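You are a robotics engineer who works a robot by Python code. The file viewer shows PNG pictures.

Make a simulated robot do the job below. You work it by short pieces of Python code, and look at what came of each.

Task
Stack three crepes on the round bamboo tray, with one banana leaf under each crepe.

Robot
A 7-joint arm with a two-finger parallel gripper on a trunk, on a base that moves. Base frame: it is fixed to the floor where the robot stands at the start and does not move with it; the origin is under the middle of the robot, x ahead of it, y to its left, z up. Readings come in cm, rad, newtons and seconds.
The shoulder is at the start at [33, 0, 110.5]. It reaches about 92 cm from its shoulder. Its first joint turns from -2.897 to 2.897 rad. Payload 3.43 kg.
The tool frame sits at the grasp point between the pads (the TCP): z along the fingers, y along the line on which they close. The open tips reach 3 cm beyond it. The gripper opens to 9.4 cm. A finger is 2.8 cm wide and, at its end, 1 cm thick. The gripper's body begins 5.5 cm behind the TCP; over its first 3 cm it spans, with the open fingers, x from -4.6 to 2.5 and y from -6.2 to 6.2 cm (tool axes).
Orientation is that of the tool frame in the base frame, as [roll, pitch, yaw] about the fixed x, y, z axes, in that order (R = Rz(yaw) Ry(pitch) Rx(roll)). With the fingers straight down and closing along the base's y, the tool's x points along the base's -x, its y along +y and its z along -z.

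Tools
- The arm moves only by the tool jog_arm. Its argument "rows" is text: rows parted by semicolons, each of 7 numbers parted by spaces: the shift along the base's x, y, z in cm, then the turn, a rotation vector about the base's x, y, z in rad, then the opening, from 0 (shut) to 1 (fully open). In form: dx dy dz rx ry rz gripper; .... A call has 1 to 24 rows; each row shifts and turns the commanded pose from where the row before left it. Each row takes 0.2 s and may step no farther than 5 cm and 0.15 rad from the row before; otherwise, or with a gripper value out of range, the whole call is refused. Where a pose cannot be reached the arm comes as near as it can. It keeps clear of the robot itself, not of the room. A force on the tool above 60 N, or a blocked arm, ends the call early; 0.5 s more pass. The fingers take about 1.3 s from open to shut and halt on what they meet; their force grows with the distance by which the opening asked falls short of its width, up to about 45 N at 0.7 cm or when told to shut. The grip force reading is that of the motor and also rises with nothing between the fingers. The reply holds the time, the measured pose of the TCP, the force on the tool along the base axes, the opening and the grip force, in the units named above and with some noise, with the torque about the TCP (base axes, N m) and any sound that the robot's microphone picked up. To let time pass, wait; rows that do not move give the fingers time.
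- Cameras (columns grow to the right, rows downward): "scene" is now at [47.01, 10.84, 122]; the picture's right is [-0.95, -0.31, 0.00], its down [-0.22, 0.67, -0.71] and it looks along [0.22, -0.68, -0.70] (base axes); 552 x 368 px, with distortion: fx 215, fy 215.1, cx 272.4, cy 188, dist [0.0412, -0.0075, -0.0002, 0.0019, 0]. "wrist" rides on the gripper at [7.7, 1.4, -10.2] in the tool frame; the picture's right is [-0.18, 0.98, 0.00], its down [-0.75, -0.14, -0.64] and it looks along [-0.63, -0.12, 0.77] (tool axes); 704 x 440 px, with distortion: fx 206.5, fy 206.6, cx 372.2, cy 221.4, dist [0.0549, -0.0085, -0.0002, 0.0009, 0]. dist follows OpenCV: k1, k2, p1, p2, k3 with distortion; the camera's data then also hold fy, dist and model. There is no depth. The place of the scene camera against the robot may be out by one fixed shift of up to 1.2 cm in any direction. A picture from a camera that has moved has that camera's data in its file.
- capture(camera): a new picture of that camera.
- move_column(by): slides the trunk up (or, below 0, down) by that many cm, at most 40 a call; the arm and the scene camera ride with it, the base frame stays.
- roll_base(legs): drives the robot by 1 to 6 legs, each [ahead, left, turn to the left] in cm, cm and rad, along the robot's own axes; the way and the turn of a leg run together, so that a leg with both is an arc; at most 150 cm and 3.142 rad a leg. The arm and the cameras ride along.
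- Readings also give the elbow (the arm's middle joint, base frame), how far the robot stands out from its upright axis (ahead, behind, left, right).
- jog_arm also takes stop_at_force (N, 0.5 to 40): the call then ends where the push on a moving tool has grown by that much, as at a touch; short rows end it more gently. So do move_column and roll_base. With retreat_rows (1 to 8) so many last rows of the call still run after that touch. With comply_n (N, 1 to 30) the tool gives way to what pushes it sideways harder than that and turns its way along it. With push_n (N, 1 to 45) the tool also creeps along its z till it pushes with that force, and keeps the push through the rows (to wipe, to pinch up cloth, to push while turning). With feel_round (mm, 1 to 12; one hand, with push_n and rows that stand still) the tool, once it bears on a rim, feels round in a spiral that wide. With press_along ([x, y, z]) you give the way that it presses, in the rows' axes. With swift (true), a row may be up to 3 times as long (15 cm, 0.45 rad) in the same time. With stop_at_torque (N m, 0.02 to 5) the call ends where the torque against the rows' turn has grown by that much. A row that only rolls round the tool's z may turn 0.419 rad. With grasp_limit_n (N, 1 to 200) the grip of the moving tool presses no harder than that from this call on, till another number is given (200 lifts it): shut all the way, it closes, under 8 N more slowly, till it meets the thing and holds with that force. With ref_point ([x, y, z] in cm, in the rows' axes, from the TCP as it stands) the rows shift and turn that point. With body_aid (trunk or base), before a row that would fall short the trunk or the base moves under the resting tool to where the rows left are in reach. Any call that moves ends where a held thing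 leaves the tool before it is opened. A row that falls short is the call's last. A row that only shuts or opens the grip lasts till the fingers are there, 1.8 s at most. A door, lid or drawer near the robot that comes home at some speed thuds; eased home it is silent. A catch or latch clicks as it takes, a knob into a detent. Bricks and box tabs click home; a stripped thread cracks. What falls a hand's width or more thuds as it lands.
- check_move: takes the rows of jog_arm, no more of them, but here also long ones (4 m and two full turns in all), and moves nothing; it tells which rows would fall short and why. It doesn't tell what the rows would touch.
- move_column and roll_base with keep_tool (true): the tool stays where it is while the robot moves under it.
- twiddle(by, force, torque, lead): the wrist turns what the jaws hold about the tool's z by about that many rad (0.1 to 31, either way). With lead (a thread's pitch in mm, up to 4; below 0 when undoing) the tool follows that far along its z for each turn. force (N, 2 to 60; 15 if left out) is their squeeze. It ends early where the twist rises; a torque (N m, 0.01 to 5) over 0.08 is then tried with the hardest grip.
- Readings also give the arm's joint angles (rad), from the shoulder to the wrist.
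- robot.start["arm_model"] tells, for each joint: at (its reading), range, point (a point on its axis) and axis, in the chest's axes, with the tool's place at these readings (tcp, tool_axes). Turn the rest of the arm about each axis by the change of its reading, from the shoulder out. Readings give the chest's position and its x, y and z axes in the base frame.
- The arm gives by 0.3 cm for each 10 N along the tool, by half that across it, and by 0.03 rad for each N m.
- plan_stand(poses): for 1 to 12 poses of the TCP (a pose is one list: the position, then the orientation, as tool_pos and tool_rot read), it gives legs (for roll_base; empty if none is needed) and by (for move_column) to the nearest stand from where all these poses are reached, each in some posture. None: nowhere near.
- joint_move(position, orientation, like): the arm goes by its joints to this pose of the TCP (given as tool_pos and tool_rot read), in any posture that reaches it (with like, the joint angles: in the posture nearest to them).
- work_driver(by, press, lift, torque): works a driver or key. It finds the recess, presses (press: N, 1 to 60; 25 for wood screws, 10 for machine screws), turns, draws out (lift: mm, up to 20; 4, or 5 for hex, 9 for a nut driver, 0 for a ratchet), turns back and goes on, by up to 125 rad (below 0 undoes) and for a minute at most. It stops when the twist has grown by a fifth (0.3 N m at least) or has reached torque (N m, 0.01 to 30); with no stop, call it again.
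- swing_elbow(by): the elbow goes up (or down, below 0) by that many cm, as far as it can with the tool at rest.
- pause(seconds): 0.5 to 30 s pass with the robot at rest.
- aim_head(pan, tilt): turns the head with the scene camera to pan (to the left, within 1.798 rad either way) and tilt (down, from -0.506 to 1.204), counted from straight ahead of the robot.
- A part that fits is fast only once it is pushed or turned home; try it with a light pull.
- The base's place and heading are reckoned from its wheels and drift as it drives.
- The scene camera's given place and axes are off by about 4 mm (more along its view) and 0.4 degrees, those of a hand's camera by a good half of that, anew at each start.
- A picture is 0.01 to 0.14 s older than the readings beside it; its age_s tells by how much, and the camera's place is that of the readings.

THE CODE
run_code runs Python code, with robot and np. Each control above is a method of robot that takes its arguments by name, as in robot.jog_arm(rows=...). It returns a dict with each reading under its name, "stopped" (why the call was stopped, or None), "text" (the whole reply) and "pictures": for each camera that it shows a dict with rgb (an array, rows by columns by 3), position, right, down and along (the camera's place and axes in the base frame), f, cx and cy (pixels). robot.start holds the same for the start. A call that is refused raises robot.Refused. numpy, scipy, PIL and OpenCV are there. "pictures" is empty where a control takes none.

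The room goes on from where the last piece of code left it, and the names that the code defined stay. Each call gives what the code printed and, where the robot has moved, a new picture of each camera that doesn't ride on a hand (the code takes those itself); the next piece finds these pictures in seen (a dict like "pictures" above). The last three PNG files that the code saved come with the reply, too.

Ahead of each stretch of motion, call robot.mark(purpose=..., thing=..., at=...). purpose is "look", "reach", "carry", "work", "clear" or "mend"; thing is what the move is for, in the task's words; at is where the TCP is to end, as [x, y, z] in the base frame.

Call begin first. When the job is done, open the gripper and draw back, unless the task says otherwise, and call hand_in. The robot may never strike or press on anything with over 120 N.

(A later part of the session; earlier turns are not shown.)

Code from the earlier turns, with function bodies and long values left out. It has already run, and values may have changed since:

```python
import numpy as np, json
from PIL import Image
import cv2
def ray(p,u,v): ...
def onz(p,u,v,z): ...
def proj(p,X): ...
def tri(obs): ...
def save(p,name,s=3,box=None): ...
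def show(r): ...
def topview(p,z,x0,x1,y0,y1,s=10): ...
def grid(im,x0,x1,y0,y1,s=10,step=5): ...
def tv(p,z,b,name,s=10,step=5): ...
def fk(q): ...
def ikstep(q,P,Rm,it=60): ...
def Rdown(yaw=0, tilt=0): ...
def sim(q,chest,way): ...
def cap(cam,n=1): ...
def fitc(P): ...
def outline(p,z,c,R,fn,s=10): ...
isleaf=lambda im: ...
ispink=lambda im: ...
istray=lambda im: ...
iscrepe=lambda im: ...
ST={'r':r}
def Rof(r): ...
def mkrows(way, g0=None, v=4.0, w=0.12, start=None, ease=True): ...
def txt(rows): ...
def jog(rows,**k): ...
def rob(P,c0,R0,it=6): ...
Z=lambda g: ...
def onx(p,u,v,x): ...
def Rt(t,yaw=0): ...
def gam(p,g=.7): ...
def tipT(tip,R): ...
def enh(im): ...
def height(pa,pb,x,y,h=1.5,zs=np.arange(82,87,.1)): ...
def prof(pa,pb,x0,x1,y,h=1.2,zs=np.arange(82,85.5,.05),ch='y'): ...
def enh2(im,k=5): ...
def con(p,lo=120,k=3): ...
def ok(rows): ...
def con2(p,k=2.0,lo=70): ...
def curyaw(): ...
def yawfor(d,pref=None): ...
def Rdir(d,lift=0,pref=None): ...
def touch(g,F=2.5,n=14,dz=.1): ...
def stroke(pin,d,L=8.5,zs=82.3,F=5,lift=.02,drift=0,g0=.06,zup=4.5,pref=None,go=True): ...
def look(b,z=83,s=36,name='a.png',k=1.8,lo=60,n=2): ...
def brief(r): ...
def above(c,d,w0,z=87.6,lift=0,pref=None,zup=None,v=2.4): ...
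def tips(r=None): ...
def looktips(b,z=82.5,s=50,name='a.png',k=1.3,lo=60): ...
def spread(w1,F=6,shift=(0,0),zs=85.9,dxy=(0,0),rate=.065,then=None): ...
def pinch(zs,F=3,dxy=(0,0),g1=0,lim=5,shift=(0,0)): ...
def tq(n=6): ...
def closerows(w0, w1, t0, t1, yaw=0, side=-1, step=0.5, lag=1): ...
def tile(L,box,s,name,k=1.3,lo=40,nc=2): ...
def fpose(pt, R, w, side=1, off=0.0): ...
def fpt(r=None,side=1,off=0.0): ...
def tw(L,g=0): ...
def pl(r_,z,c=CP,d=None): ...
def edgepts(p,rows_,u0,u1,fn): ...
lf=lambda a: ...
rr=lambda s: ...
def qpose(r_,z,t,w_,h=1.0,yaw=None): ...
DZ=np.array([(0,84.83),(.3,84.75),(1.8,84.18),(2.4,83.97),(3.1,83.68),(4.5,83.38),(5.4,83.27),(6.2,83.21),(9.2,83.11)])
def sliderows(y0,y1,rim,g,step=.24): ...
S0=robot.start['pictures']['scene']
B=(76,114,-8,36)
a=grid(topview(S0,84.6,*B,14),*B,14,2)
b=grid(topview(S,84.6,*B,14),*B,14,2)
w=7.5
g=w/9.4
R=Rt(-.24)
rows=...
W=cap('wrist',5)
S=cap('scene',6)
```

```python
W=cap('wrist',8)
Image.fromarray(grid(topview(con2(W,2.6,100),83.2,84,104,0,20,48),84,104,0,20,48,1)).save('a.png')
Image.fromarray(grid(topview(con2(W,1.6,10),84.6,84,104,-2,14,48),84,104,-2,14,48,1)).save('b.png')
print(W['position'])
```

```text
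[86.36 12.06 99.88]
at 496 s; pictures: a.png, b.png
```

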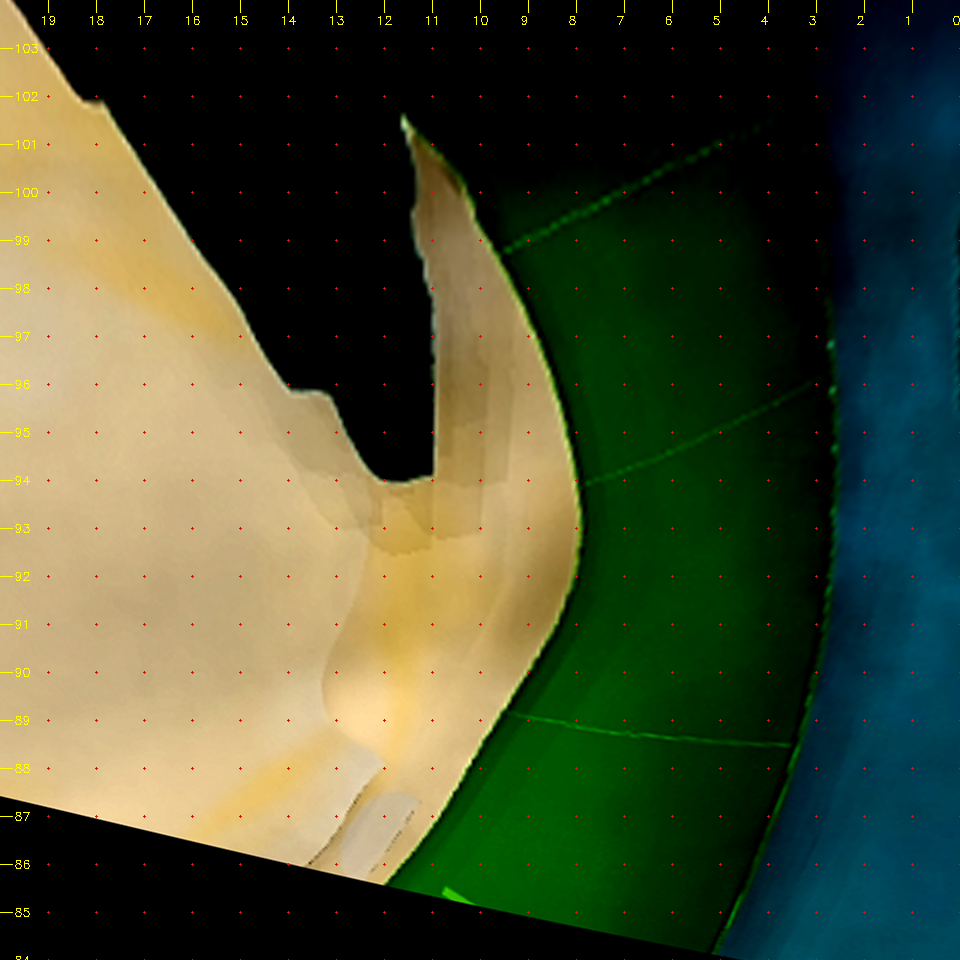

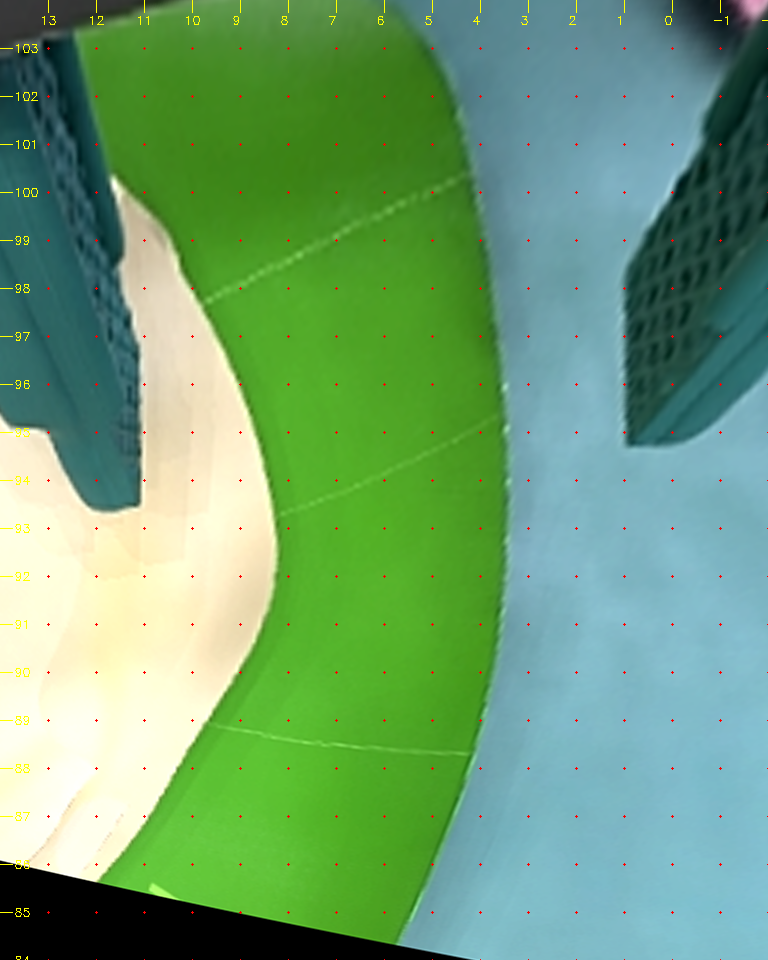

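```python
RIM=3.4
rows=mkrows([(fpose((93.8,12.2,84.6),R,w),R,g),(fpose((93.7,12.3,83.7),R,w),R,g)],v=1.2)
jog(rows);touch(g,F=1.5);print(fpt())
W1=cap('wrist',4)
robot.mark(purpose="work",thing="crepe",at=[93.7,1,88])
y0=fpt()[1];r=jog(sliderows(y0,y0-3,RIM,g),push_n=1.7);print(fpt())
W2=cap('wrist',5)
b=(84,104,-2,18)
Image.fromarray(np.hstack([grid(topview(con2(x,2.4,100),83.2,*b,36),*b,36,1) for x in (W1,W2)])).save('a.png')
S=cap('scene',6);Image.fromarray(grid(topview(con2(S,2,70),83.3,*B,20),*B,20,2)).save('b.png')
```

```text
t 497.1 [93.58, 9.61, 87.52] [-2.902, -0.001, -3.139] F [-0.5, -0.3, 0.1] T [0.02, -0.01] op 7.43 gf 0.1 elb z 114.15 
t 499.4 [93.58, 9.52, 86.91] [-2.904, -0.001, -3.139] F [-0.2, -0.2, 1.7] T [0.05, 0.01] op 7.43 gf 0.1 elb z 113.81 STOP stopped in row 9: the force on the tool changed by
[93.57 12.42 83.12]
t 502.3 [93.66, 6.37, 86.83] [-2.905, -0.002, -3.141] F [-0.1, 0.6, 1.6] T [0.08, -0.01] op 7.43 gf 0.4 elb z 113.71 
[93.65  9.28 83.04]
at 502 s; pictures: scene, a.png, b.png
```

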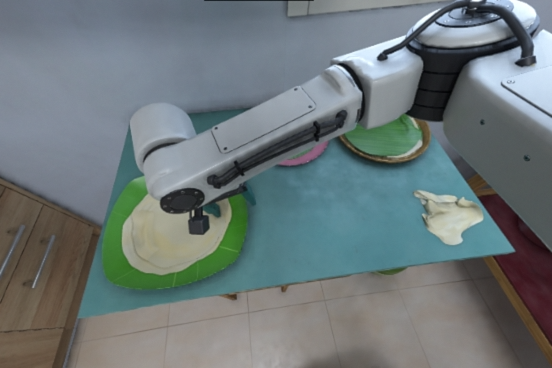

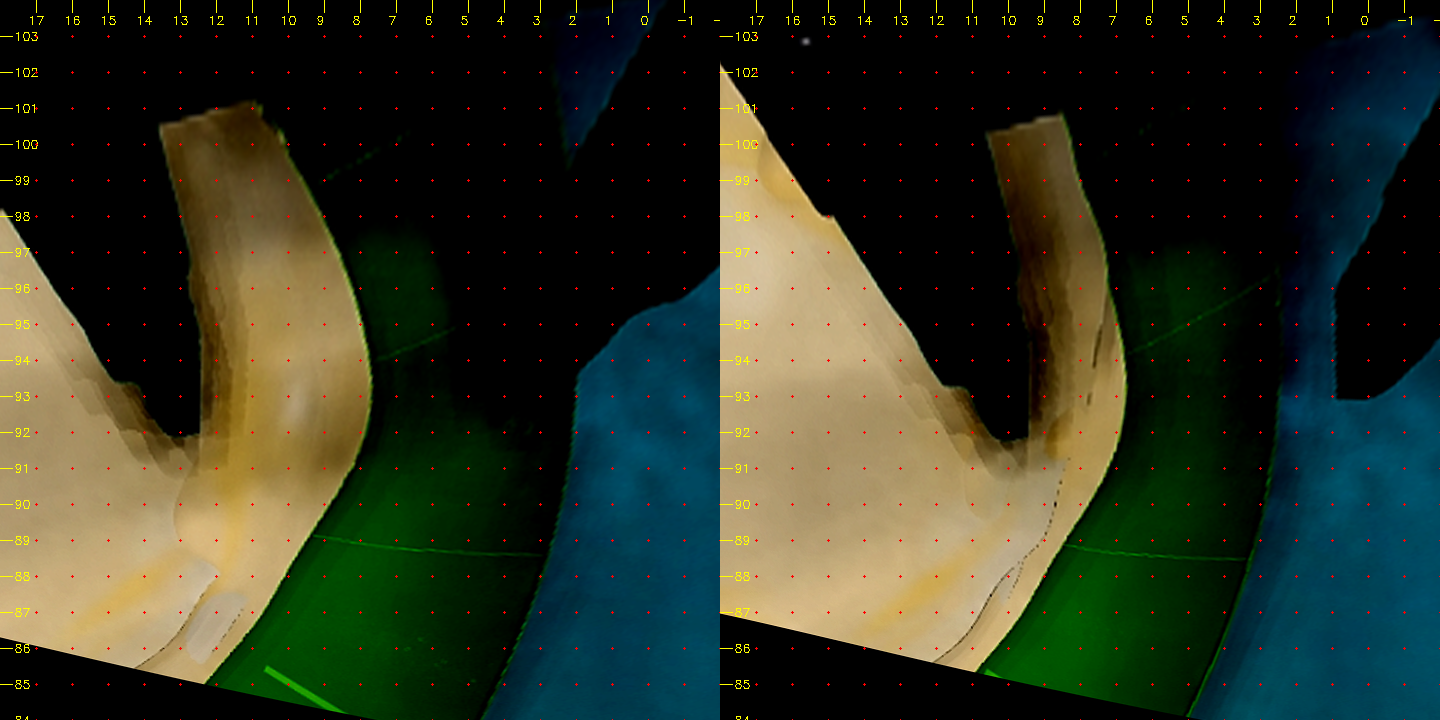

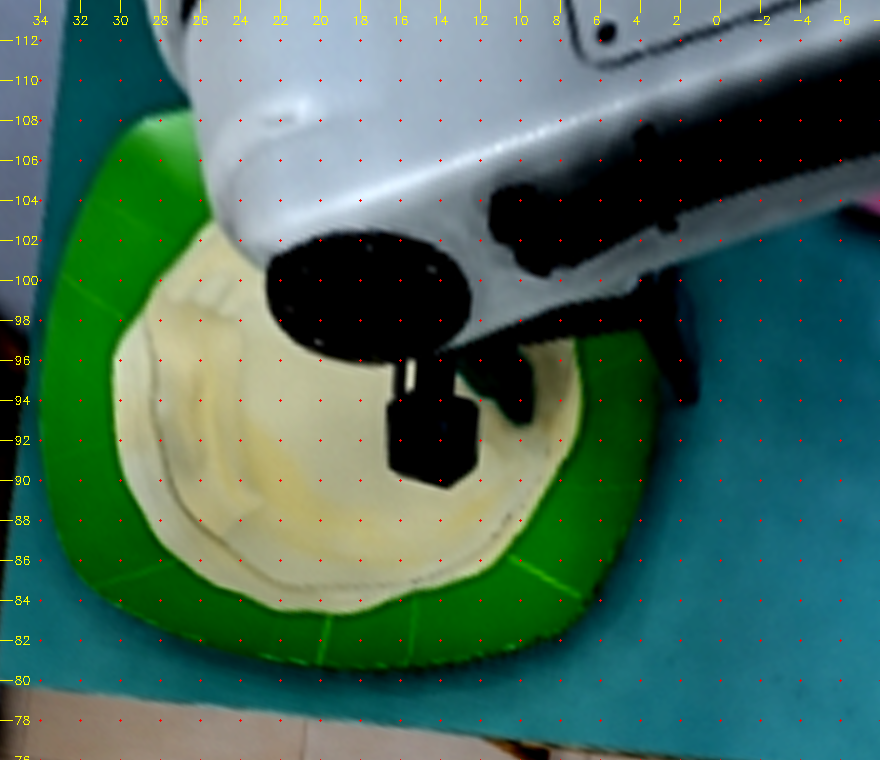

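```python
y0=fpt()[1];r=jog(sliderows(y0,y0-2,RIM,g),push_n=1.8);print(fpt())
W1=W2;W2=cap('wrist',5)
b=(84,104,-4,16)
Image.fromarray(np.hstack([grid(topview(con2(x,2.4,100),83.4,*b,36),*b,36,1) for x in (W1,W2)])).save('a.png')
S=cap('scene',6);Image.fromarray(grid(topview(con2(S,2,70),83.3,*B,20),*B,20,2)).save('b.png')
```

```text
t 504.6 [93.61, 4.52, 87.18] [-2.905, -0.002, -3.141] F [-0.6, 1.0, 2.0] T [0.13, 0.03] op 7.43 gf 0.2 elb z 113.74 
[93.6   7.43 83.39]
at 505 s; pictures: scene, a.png, b.png
```

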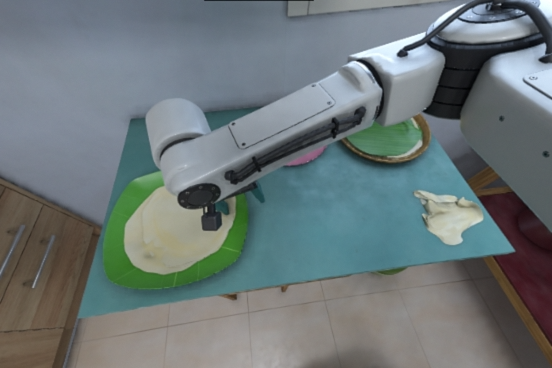

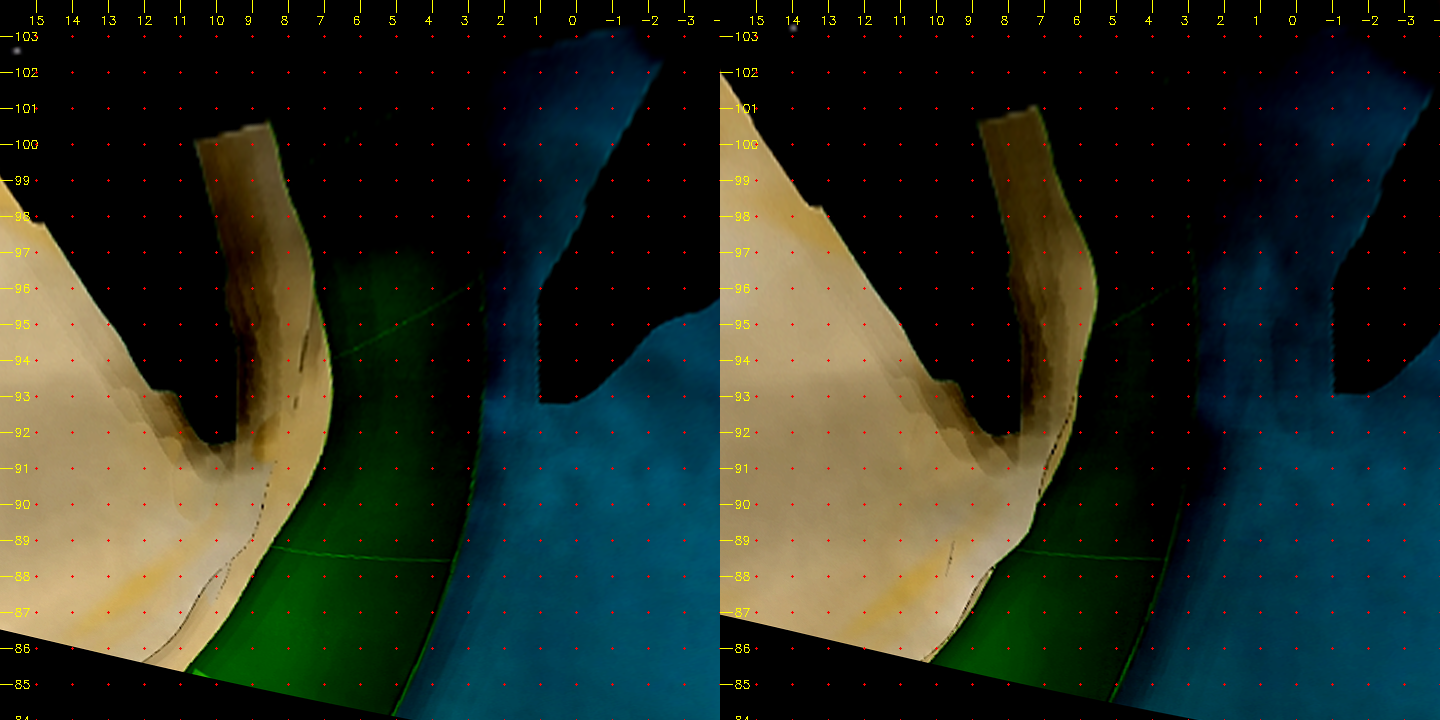

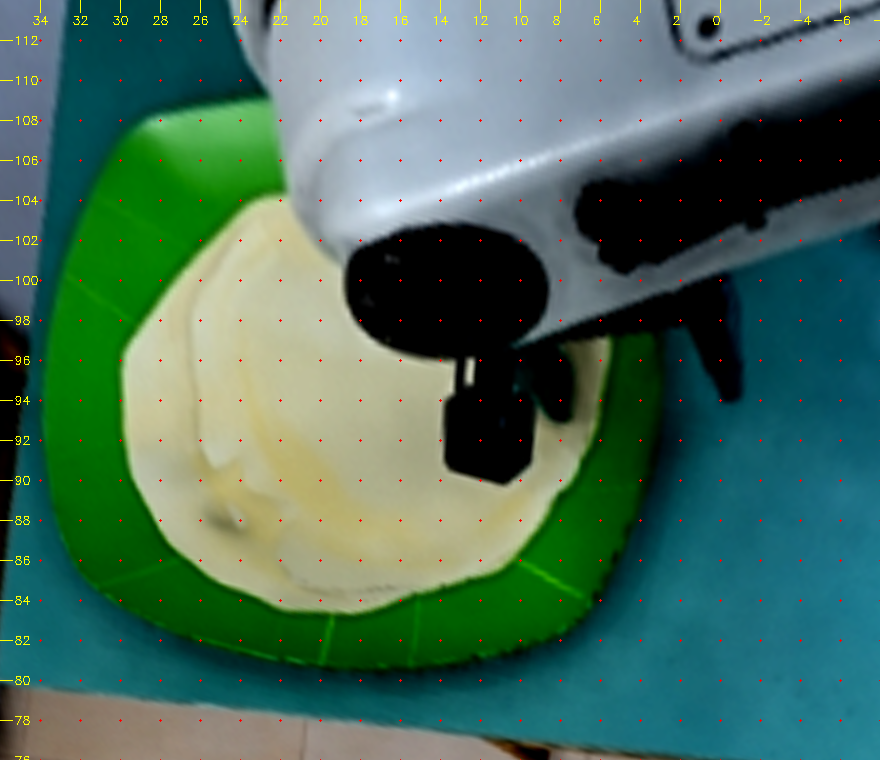

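```python
y0=fpt()[1];r=jog(sliderows(y0,4.2,RIM,g),push_n=1.8);print(fpt())
W1=W2;W2=cap('wrist',5)
b=(84,104,-6,14)
Image.fromarray(np.hstack([grid(topview(con2(W2,2.4,100),84.4,*b,36),*b,36,1),grid(topview(con2(W2,1.5,10),84.6,*b,36),*b,36,1)])).save('a.png')
S=cap('scene',6);Image.fromarray(grid(topview(con2(S,2,70),83.3,*B,20),*B,20,2)).save('b.png')
```

```text
t 508.0 [93.56, 1.21, 88.16] [-2.903, -0.002, -3.141] F [0.6, 1.1, 1.0] T [0.06, -0.02] op 7.43 gf 0.0 elb z 114.65 
[93.55  4.11 84.37]
at 508 s; pictures: scene, a.png, b.png
```

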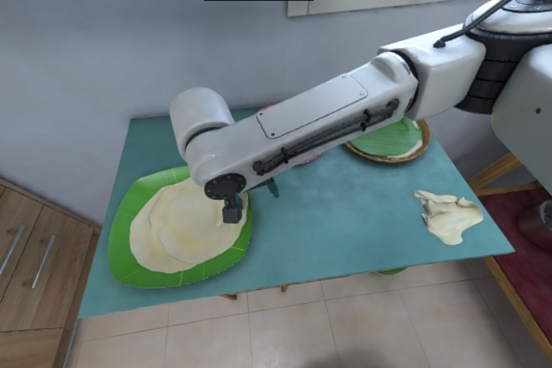

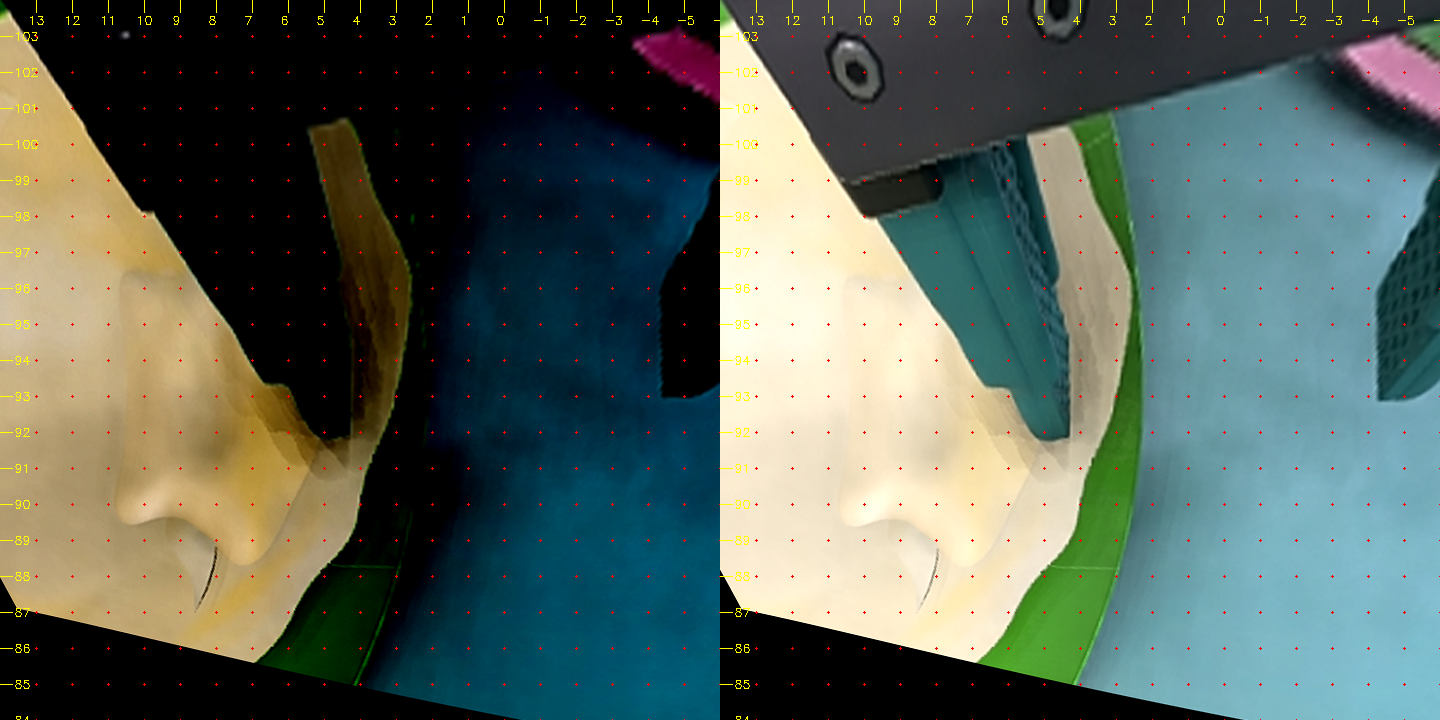

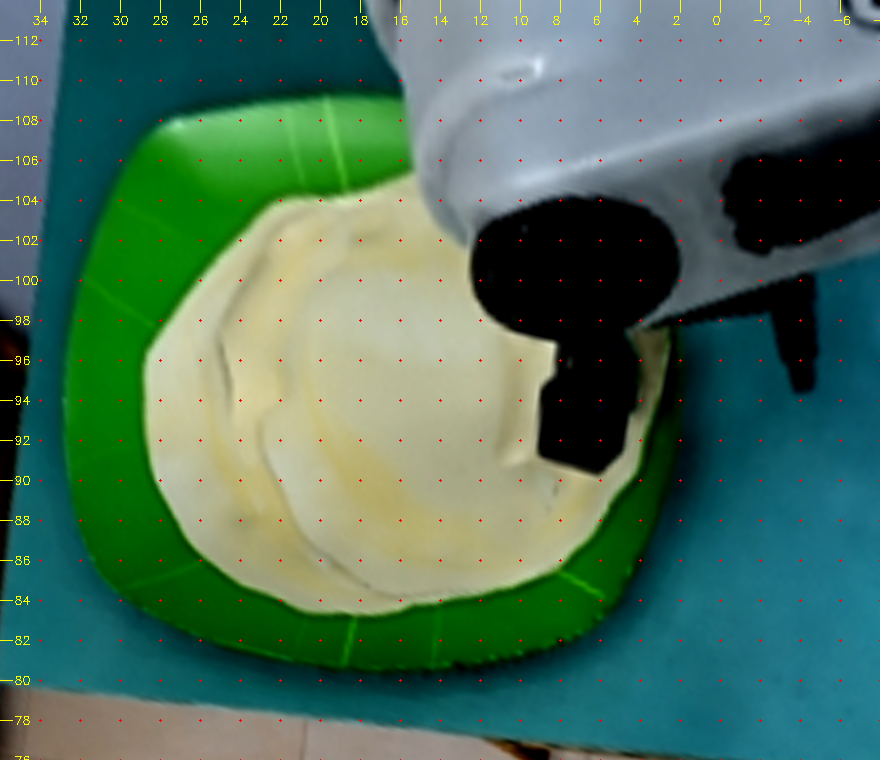

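```python
y0=fpt()[1];r=jog(sliderows(y0,1.5,2.1,g),push_n=1.7);print(fpt())
W1=W2;W2=cap('wrist',5)
b=(84,104,-8,12)
Image.fromarray(np.hstack([grid(topview(con2(W2,2.4,100),84.7,*b,36),*b,36,1),grid(topview(con2(W2,1.5,10),84.7,*b,36),*b,36,1)])).save('a.png')
S=cap('scene',6);Image.fromarray(grid(topview(con2(S,2,70),83.3,*B,20),*B,20,2)).save('b.png')
```

```text
t 510.9 [93.79, -1.46, 88.58] [-2.905, -0.002, -3.141] F [0.0, 1.2, 1.7] T [0.1, -0.02] op 7.43 gf 0.8 elb z 114.92 
[93.78  1.45 84.79]
at 511 s; pictures: scene, a.png, b.png
```

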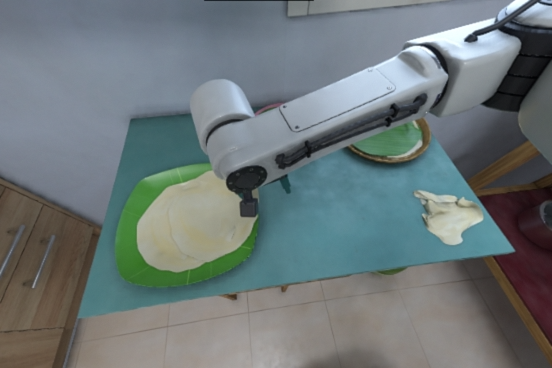

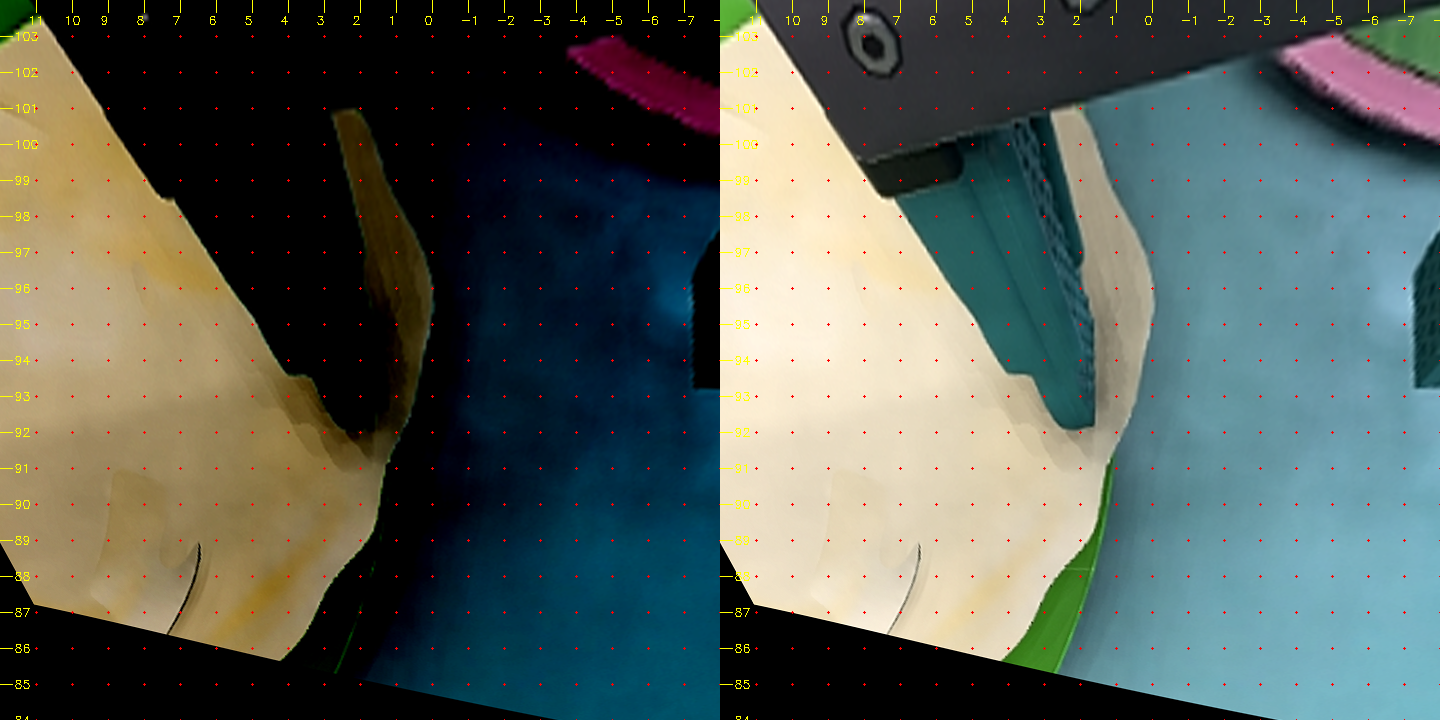

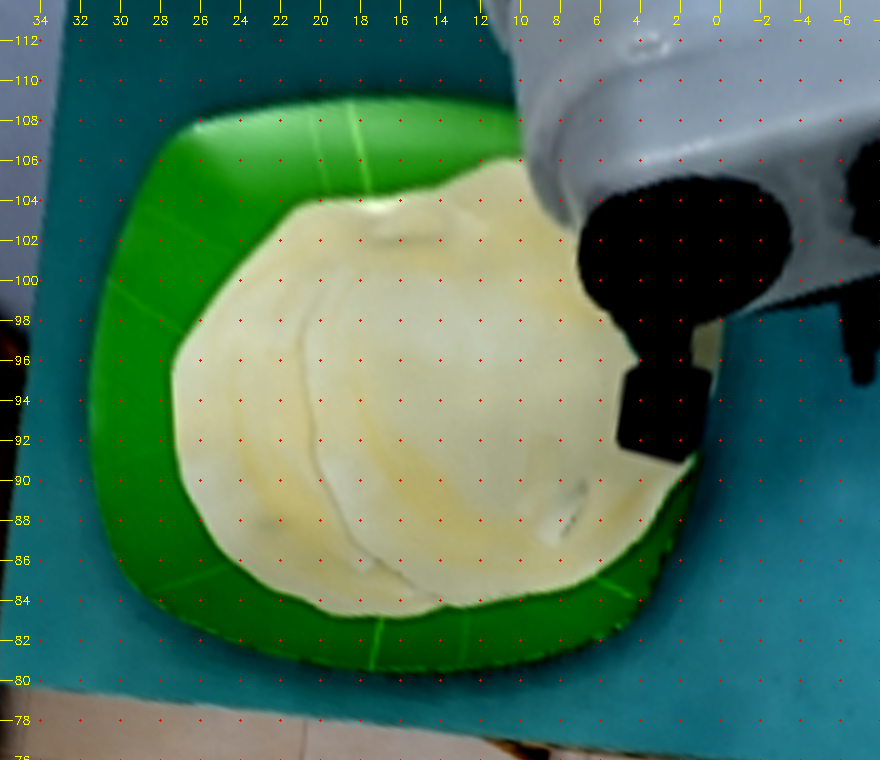

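```python
r=jog([np.r_[0,-.23,.03,0,0,0,g]]*7,push_n=1.6);print(fpt())
W1=W2;W2=cap('wrist',5)
b=(84,104,-8,12)
Image.fromarray(np.hstack([grid(topview(con2(W2,2.4,100),84.7,*b,36),*b,36,1),grid(topview(con2(W2,1.5,10),84.7,*b,36),*b,36,1)])).save('a.png')
S=cap('scene',6);Image.fromarray(grid(topview(con2(S,2,70),83.3,*B,20),*B,20,2)).save('b.png')
```

```text
t 512.8 [93.6, -3.03, 88.85] [-2.903, -0.002, -3.141] F [0.3, 0.7, 0.1] T [0.04, 0.01] op 7.43 gf 0.2 elb z 115.23 
[93.59 -0.13 85.06]
at 513 s; pictures: scene, a.png, b.png
```

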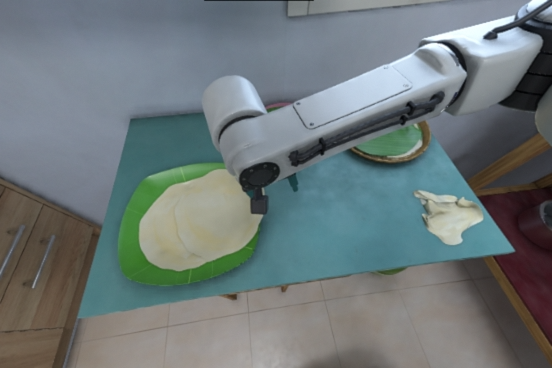

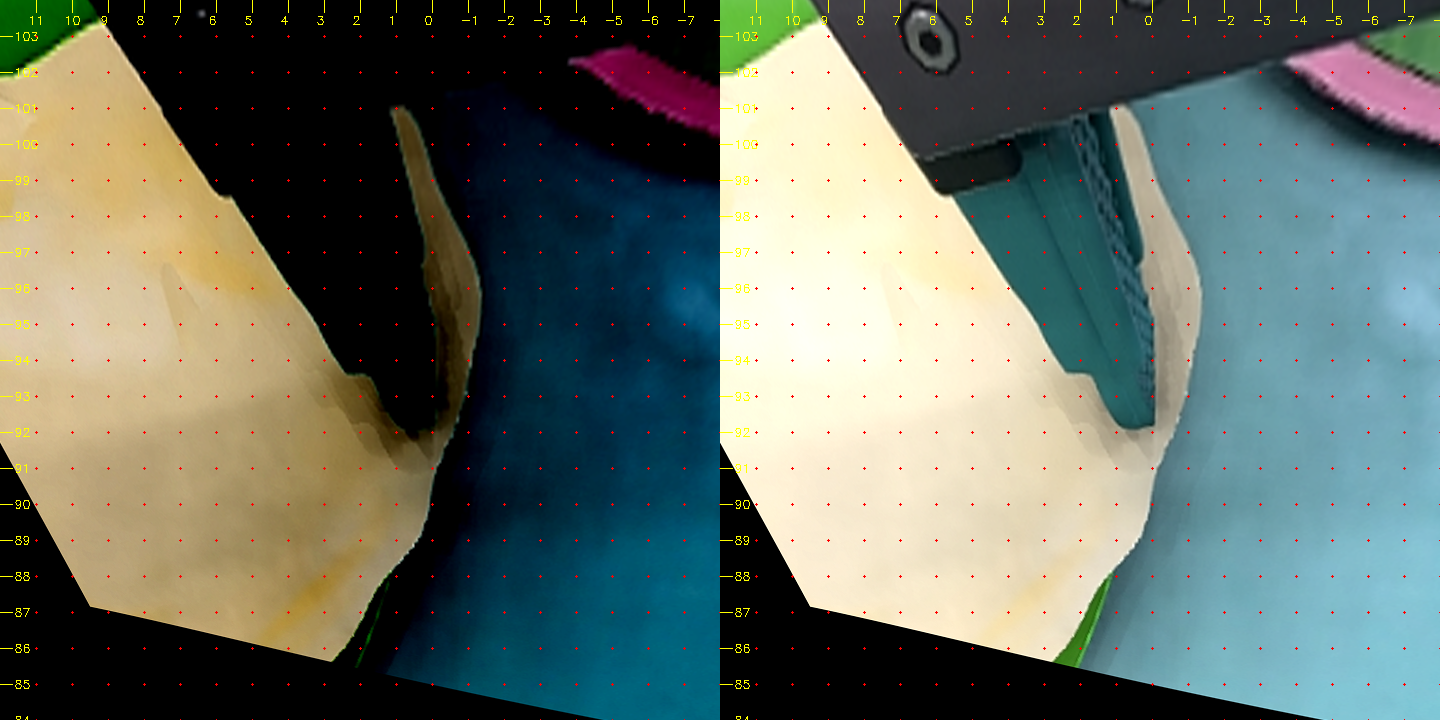

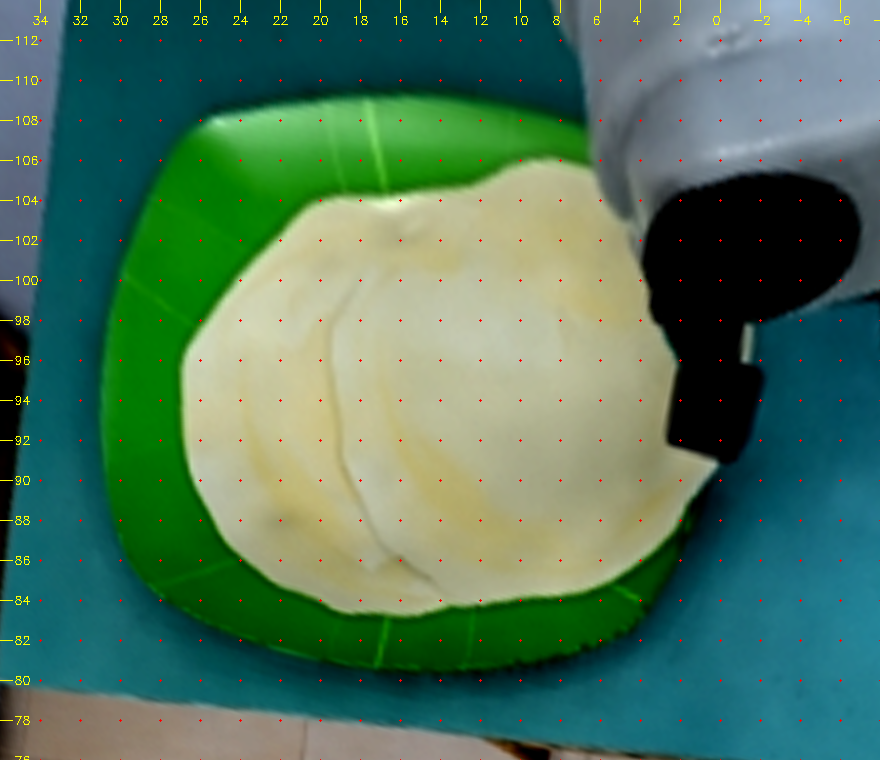

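```python
RIM=.4;X=94.7
robot.mark(purpose="reach",thing="crepe",at=[X,-1.8,87])
p=np.array(ST['r']['tool_pos'])
way=[(p+[0,0,.9],None,None)]+[(fpose((X_,y,z),Rt(t),w_,-1),Rt(t),w_/9.4) for X_,y,z,t,w_ in [(94.2,RIM-5.55,84.7,.25,6.3),(X,RIM-3.15,83.5,.65,4.8),(X,RIM-.75,83.4,.9,3.6)]]
rows=mkrows(way,v=1.5,w=.12)
if ok(rows): r=jog(rows,stop_at_force=8)
print(fpt(side=-1),fpt(side=1))
W=cap('wrist',5);save(con2(W,1.4,10),'a.png',3,(220,60,540,320))
S=cap('scene',6);save(S,'b.png',5,(160,140,340,280))
```

```text
t 516.5 [94.82, -1.54, 86.58] [2.24, 0.004, 3.141] F [0.2, 0.4, 0.1] T [0.05, 0.01] op 3.59 gf 0.0 elb z 99.2 
[94.83 -0.3  83.31] [94.82  1.93 86.13]
at 516 s; pictures: scene, a.png, b.png
```

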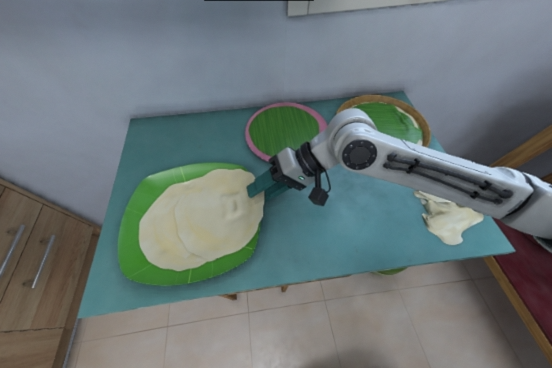

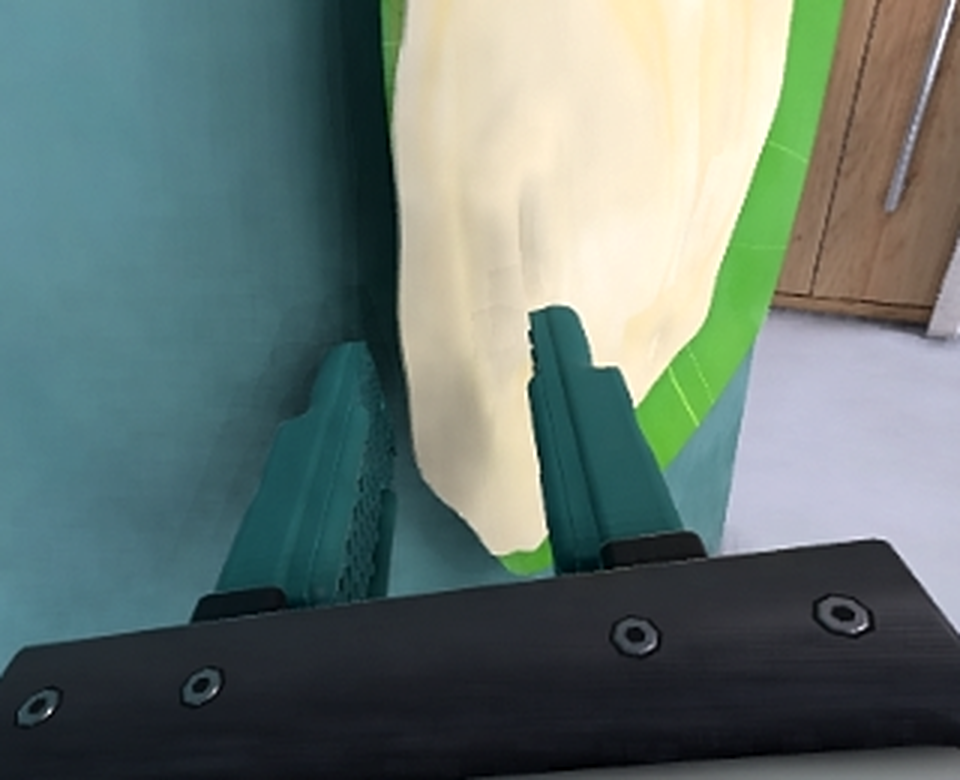

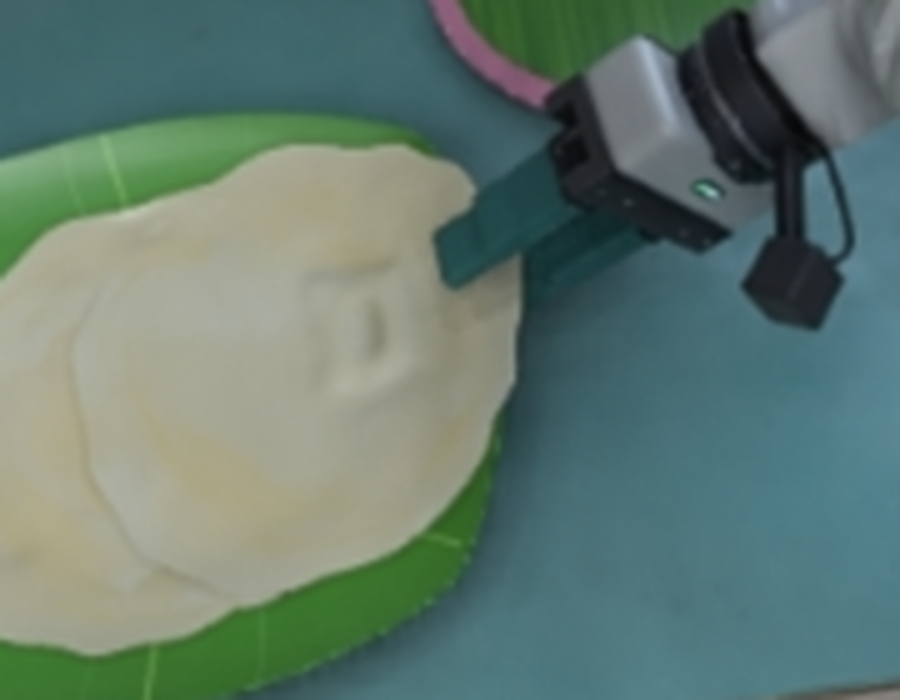

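```python
rows=mkrows([(fpose((X,RIM-.45,84.55),Rt(.92),3.0,-1),Rt(.92),3.0/9.4)],v=.8)
r=jog(rows,stop_at_force=8)
print(fpt(side=-1),fpt(side=1))
W=cap('wrist',5);save(con2(W,1.4,10),'a.png',5,(270,90,470,280))
```

```text
t 517.6 [94.66, -1.53, 87.63] [2.227, -0.001, -3.141] F [-0.3, 0.4, -0.2] T [0.02, 0.01] op 2.95 gf 0.1 elb z 99.38 
[ 9.466e+01 -5.000e-02  8.463e+01] [94.66  1.75 86.97]
at 518 s; pictures: scene, a.png
```

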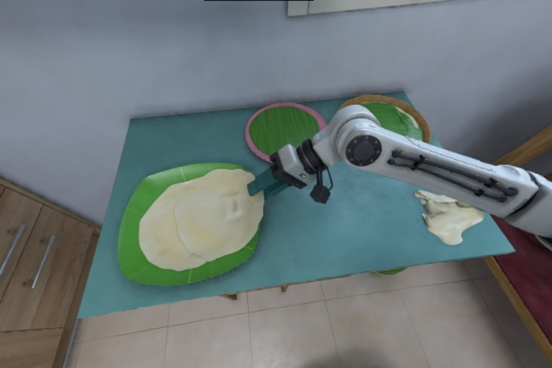

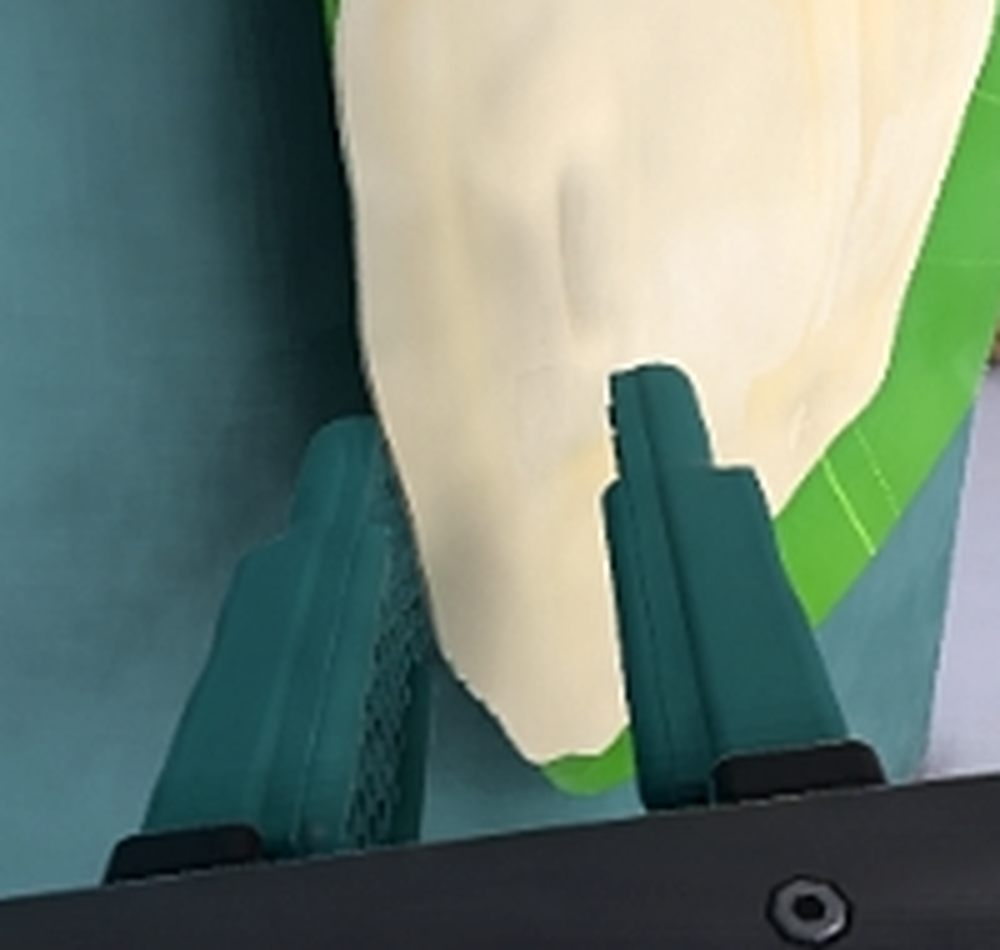

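```python
def proj(p,P):
    P=np.atleast_2d(P)-p['position'];c=np.stack([P@p['right'],P@p['down'],P@p['along']],1)
    x=c[:,0]/c[:,2];y=c[:,1]/c[:,2];r2=x*x+y*y;k1,k2,p1,p2,k3=p['dist'];f=1+k1*r2+k2*r2*r2
    return np.c_[(x*f+2*p1*x*y+p2*(r2+2*x*x))*p['f']+p['cx'],(y*f+p1*(r2+2*y*y)+2*p2*x*y)*p['fy']+p['cy']]
def padview(name='a.png',box=(310,140,430,260),s=8,side=-1):
    W=cap('wrist',6);r=ST['r'];T=np.array(r['tool_pos']);R_=Rof(r)
    im=np.array(Image.fromarray(con2(W,1.4,10)['rgb']).crop(box).resize(((box[2]-box[0])*s,(box[3]-box[1])*s),Image.LANCZOS))
    for z,c in [(3,(255,0,0)),(2.5,(255,128,0)),(2,(255,255,0)),(1.5,(0,0,255)),(1,(255,0,255))]:
        q=proj(W,[T+R_@np.array([x,side*r['opening']/2,z]) for x in (-1.4,1.4)])
        q=((q+.5-box[:2])*s).astype(int);cv2.line(im,tuple(q[0]),tuple(q[1]),c,1)
    Image.fromarray(im).save(name);return W
W=padview()
```

```text
at 518 s; pictures: a.png
```

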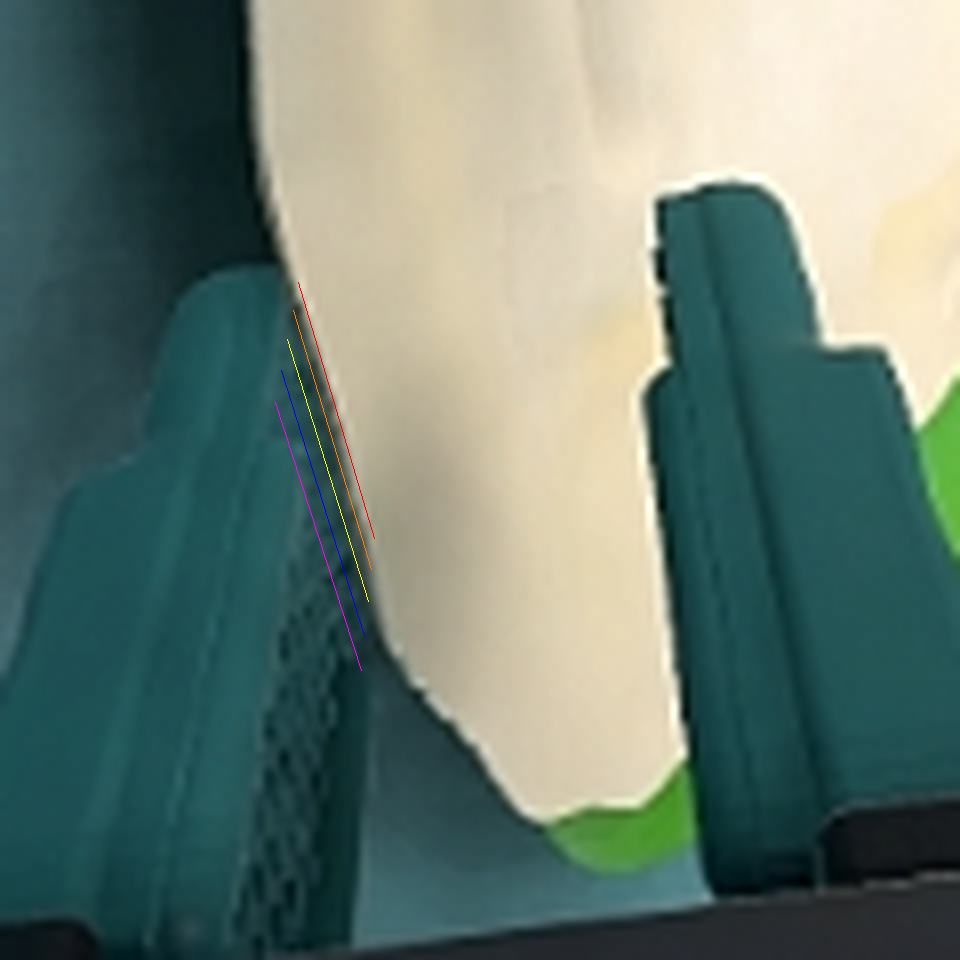

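```python
S=cap('scene',12);b=(86,104,-8,8)
im=np.ascontiguousarray(grid(topview(con2(S,1.5,30),85.2,*b,50),*b,50,1))
Image.fromarray(im).save('a.png')
W=cap('wrist',6);save(con2(W,3,150),'b.png',6,(310,60,470,260))
```

```text
at 518 s; pictures: a.png, b.png
```

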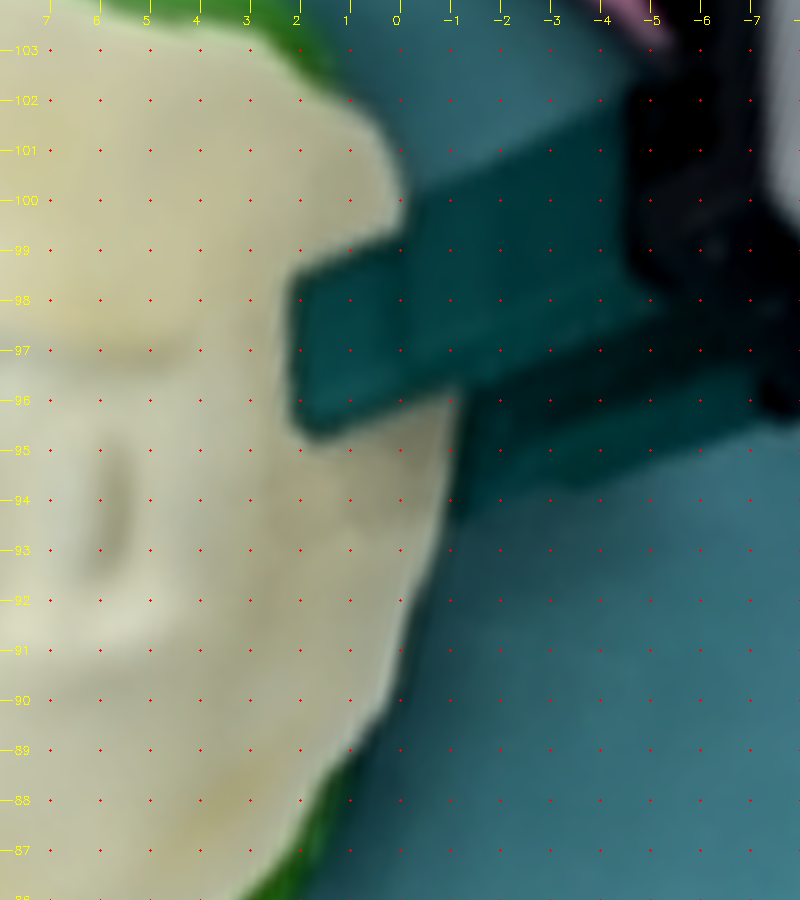

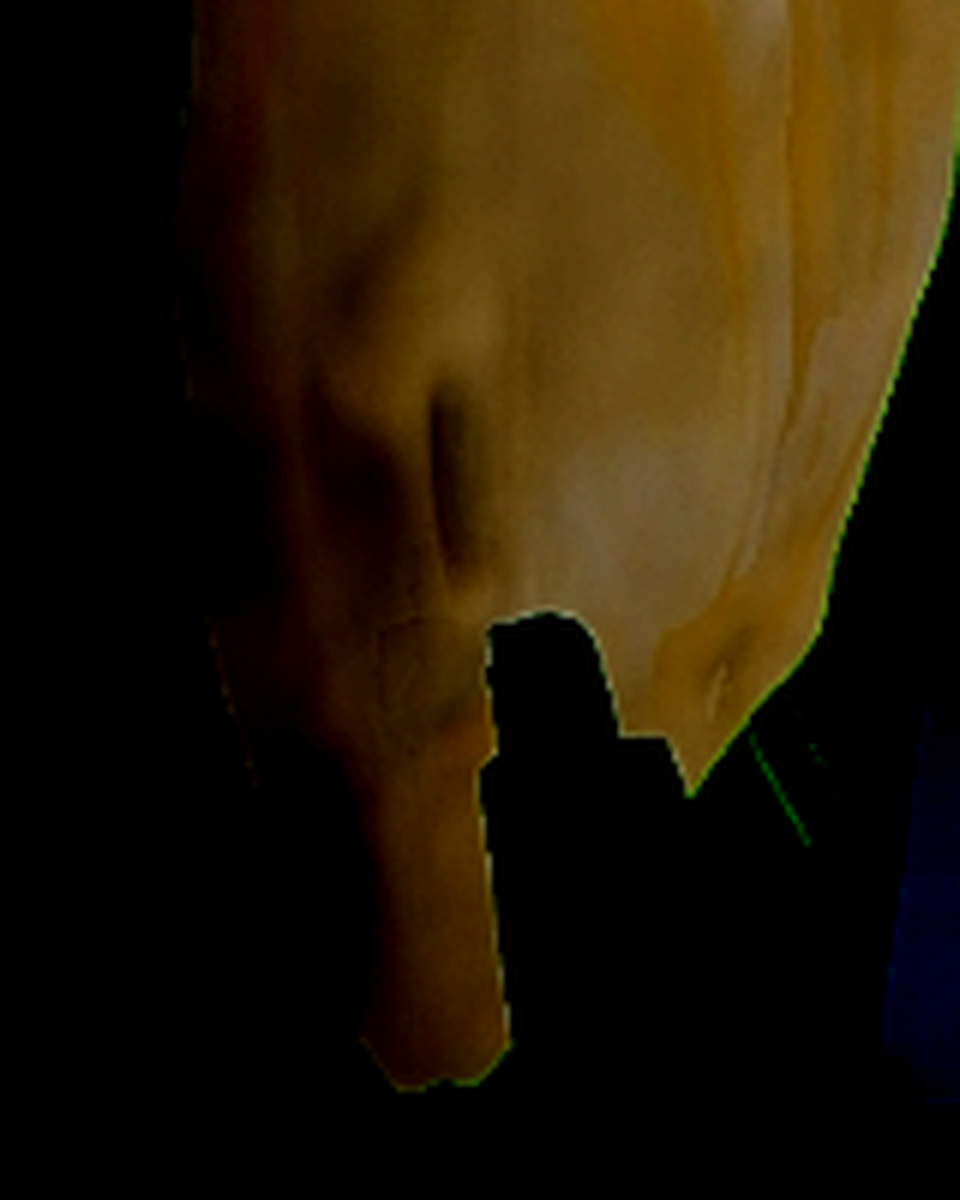

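```python
r=jog(closerows(2.95,.9,.92,.92,0,-1,step=.55))
r=jog([np.r_[0,-.2,-.25,0,0,0,0]],grasp_limit_n=5)
print(fpt(side=-1),fpt(side=1))
W=cap('wrist',5);save(con2(W,1.4,10),'a.png',5,(270,90,470,280))
```

```text
t 519.1 [94.57, -2.13, 87.0] [2.227, -0.003, -3.141] F [0.7, 0.0, 0.4] T [0.01, -0.01] op 0.9 gf 0.1 elb z 99.46 
t 520.2 [94.57, -2.35, 86.78] [2.22, -0.003, -3.141] F [-0.2, 1.0, 2.1] T [0.11, -0.03] op 0.18 gf 45.3 elb z 99.26 
[ 9.456e+01 -1.000e-02  8.489e+01] [9.456e+01 9.000e-02 8.504e+01]
at 520 s; pictures: scene, a.png
```

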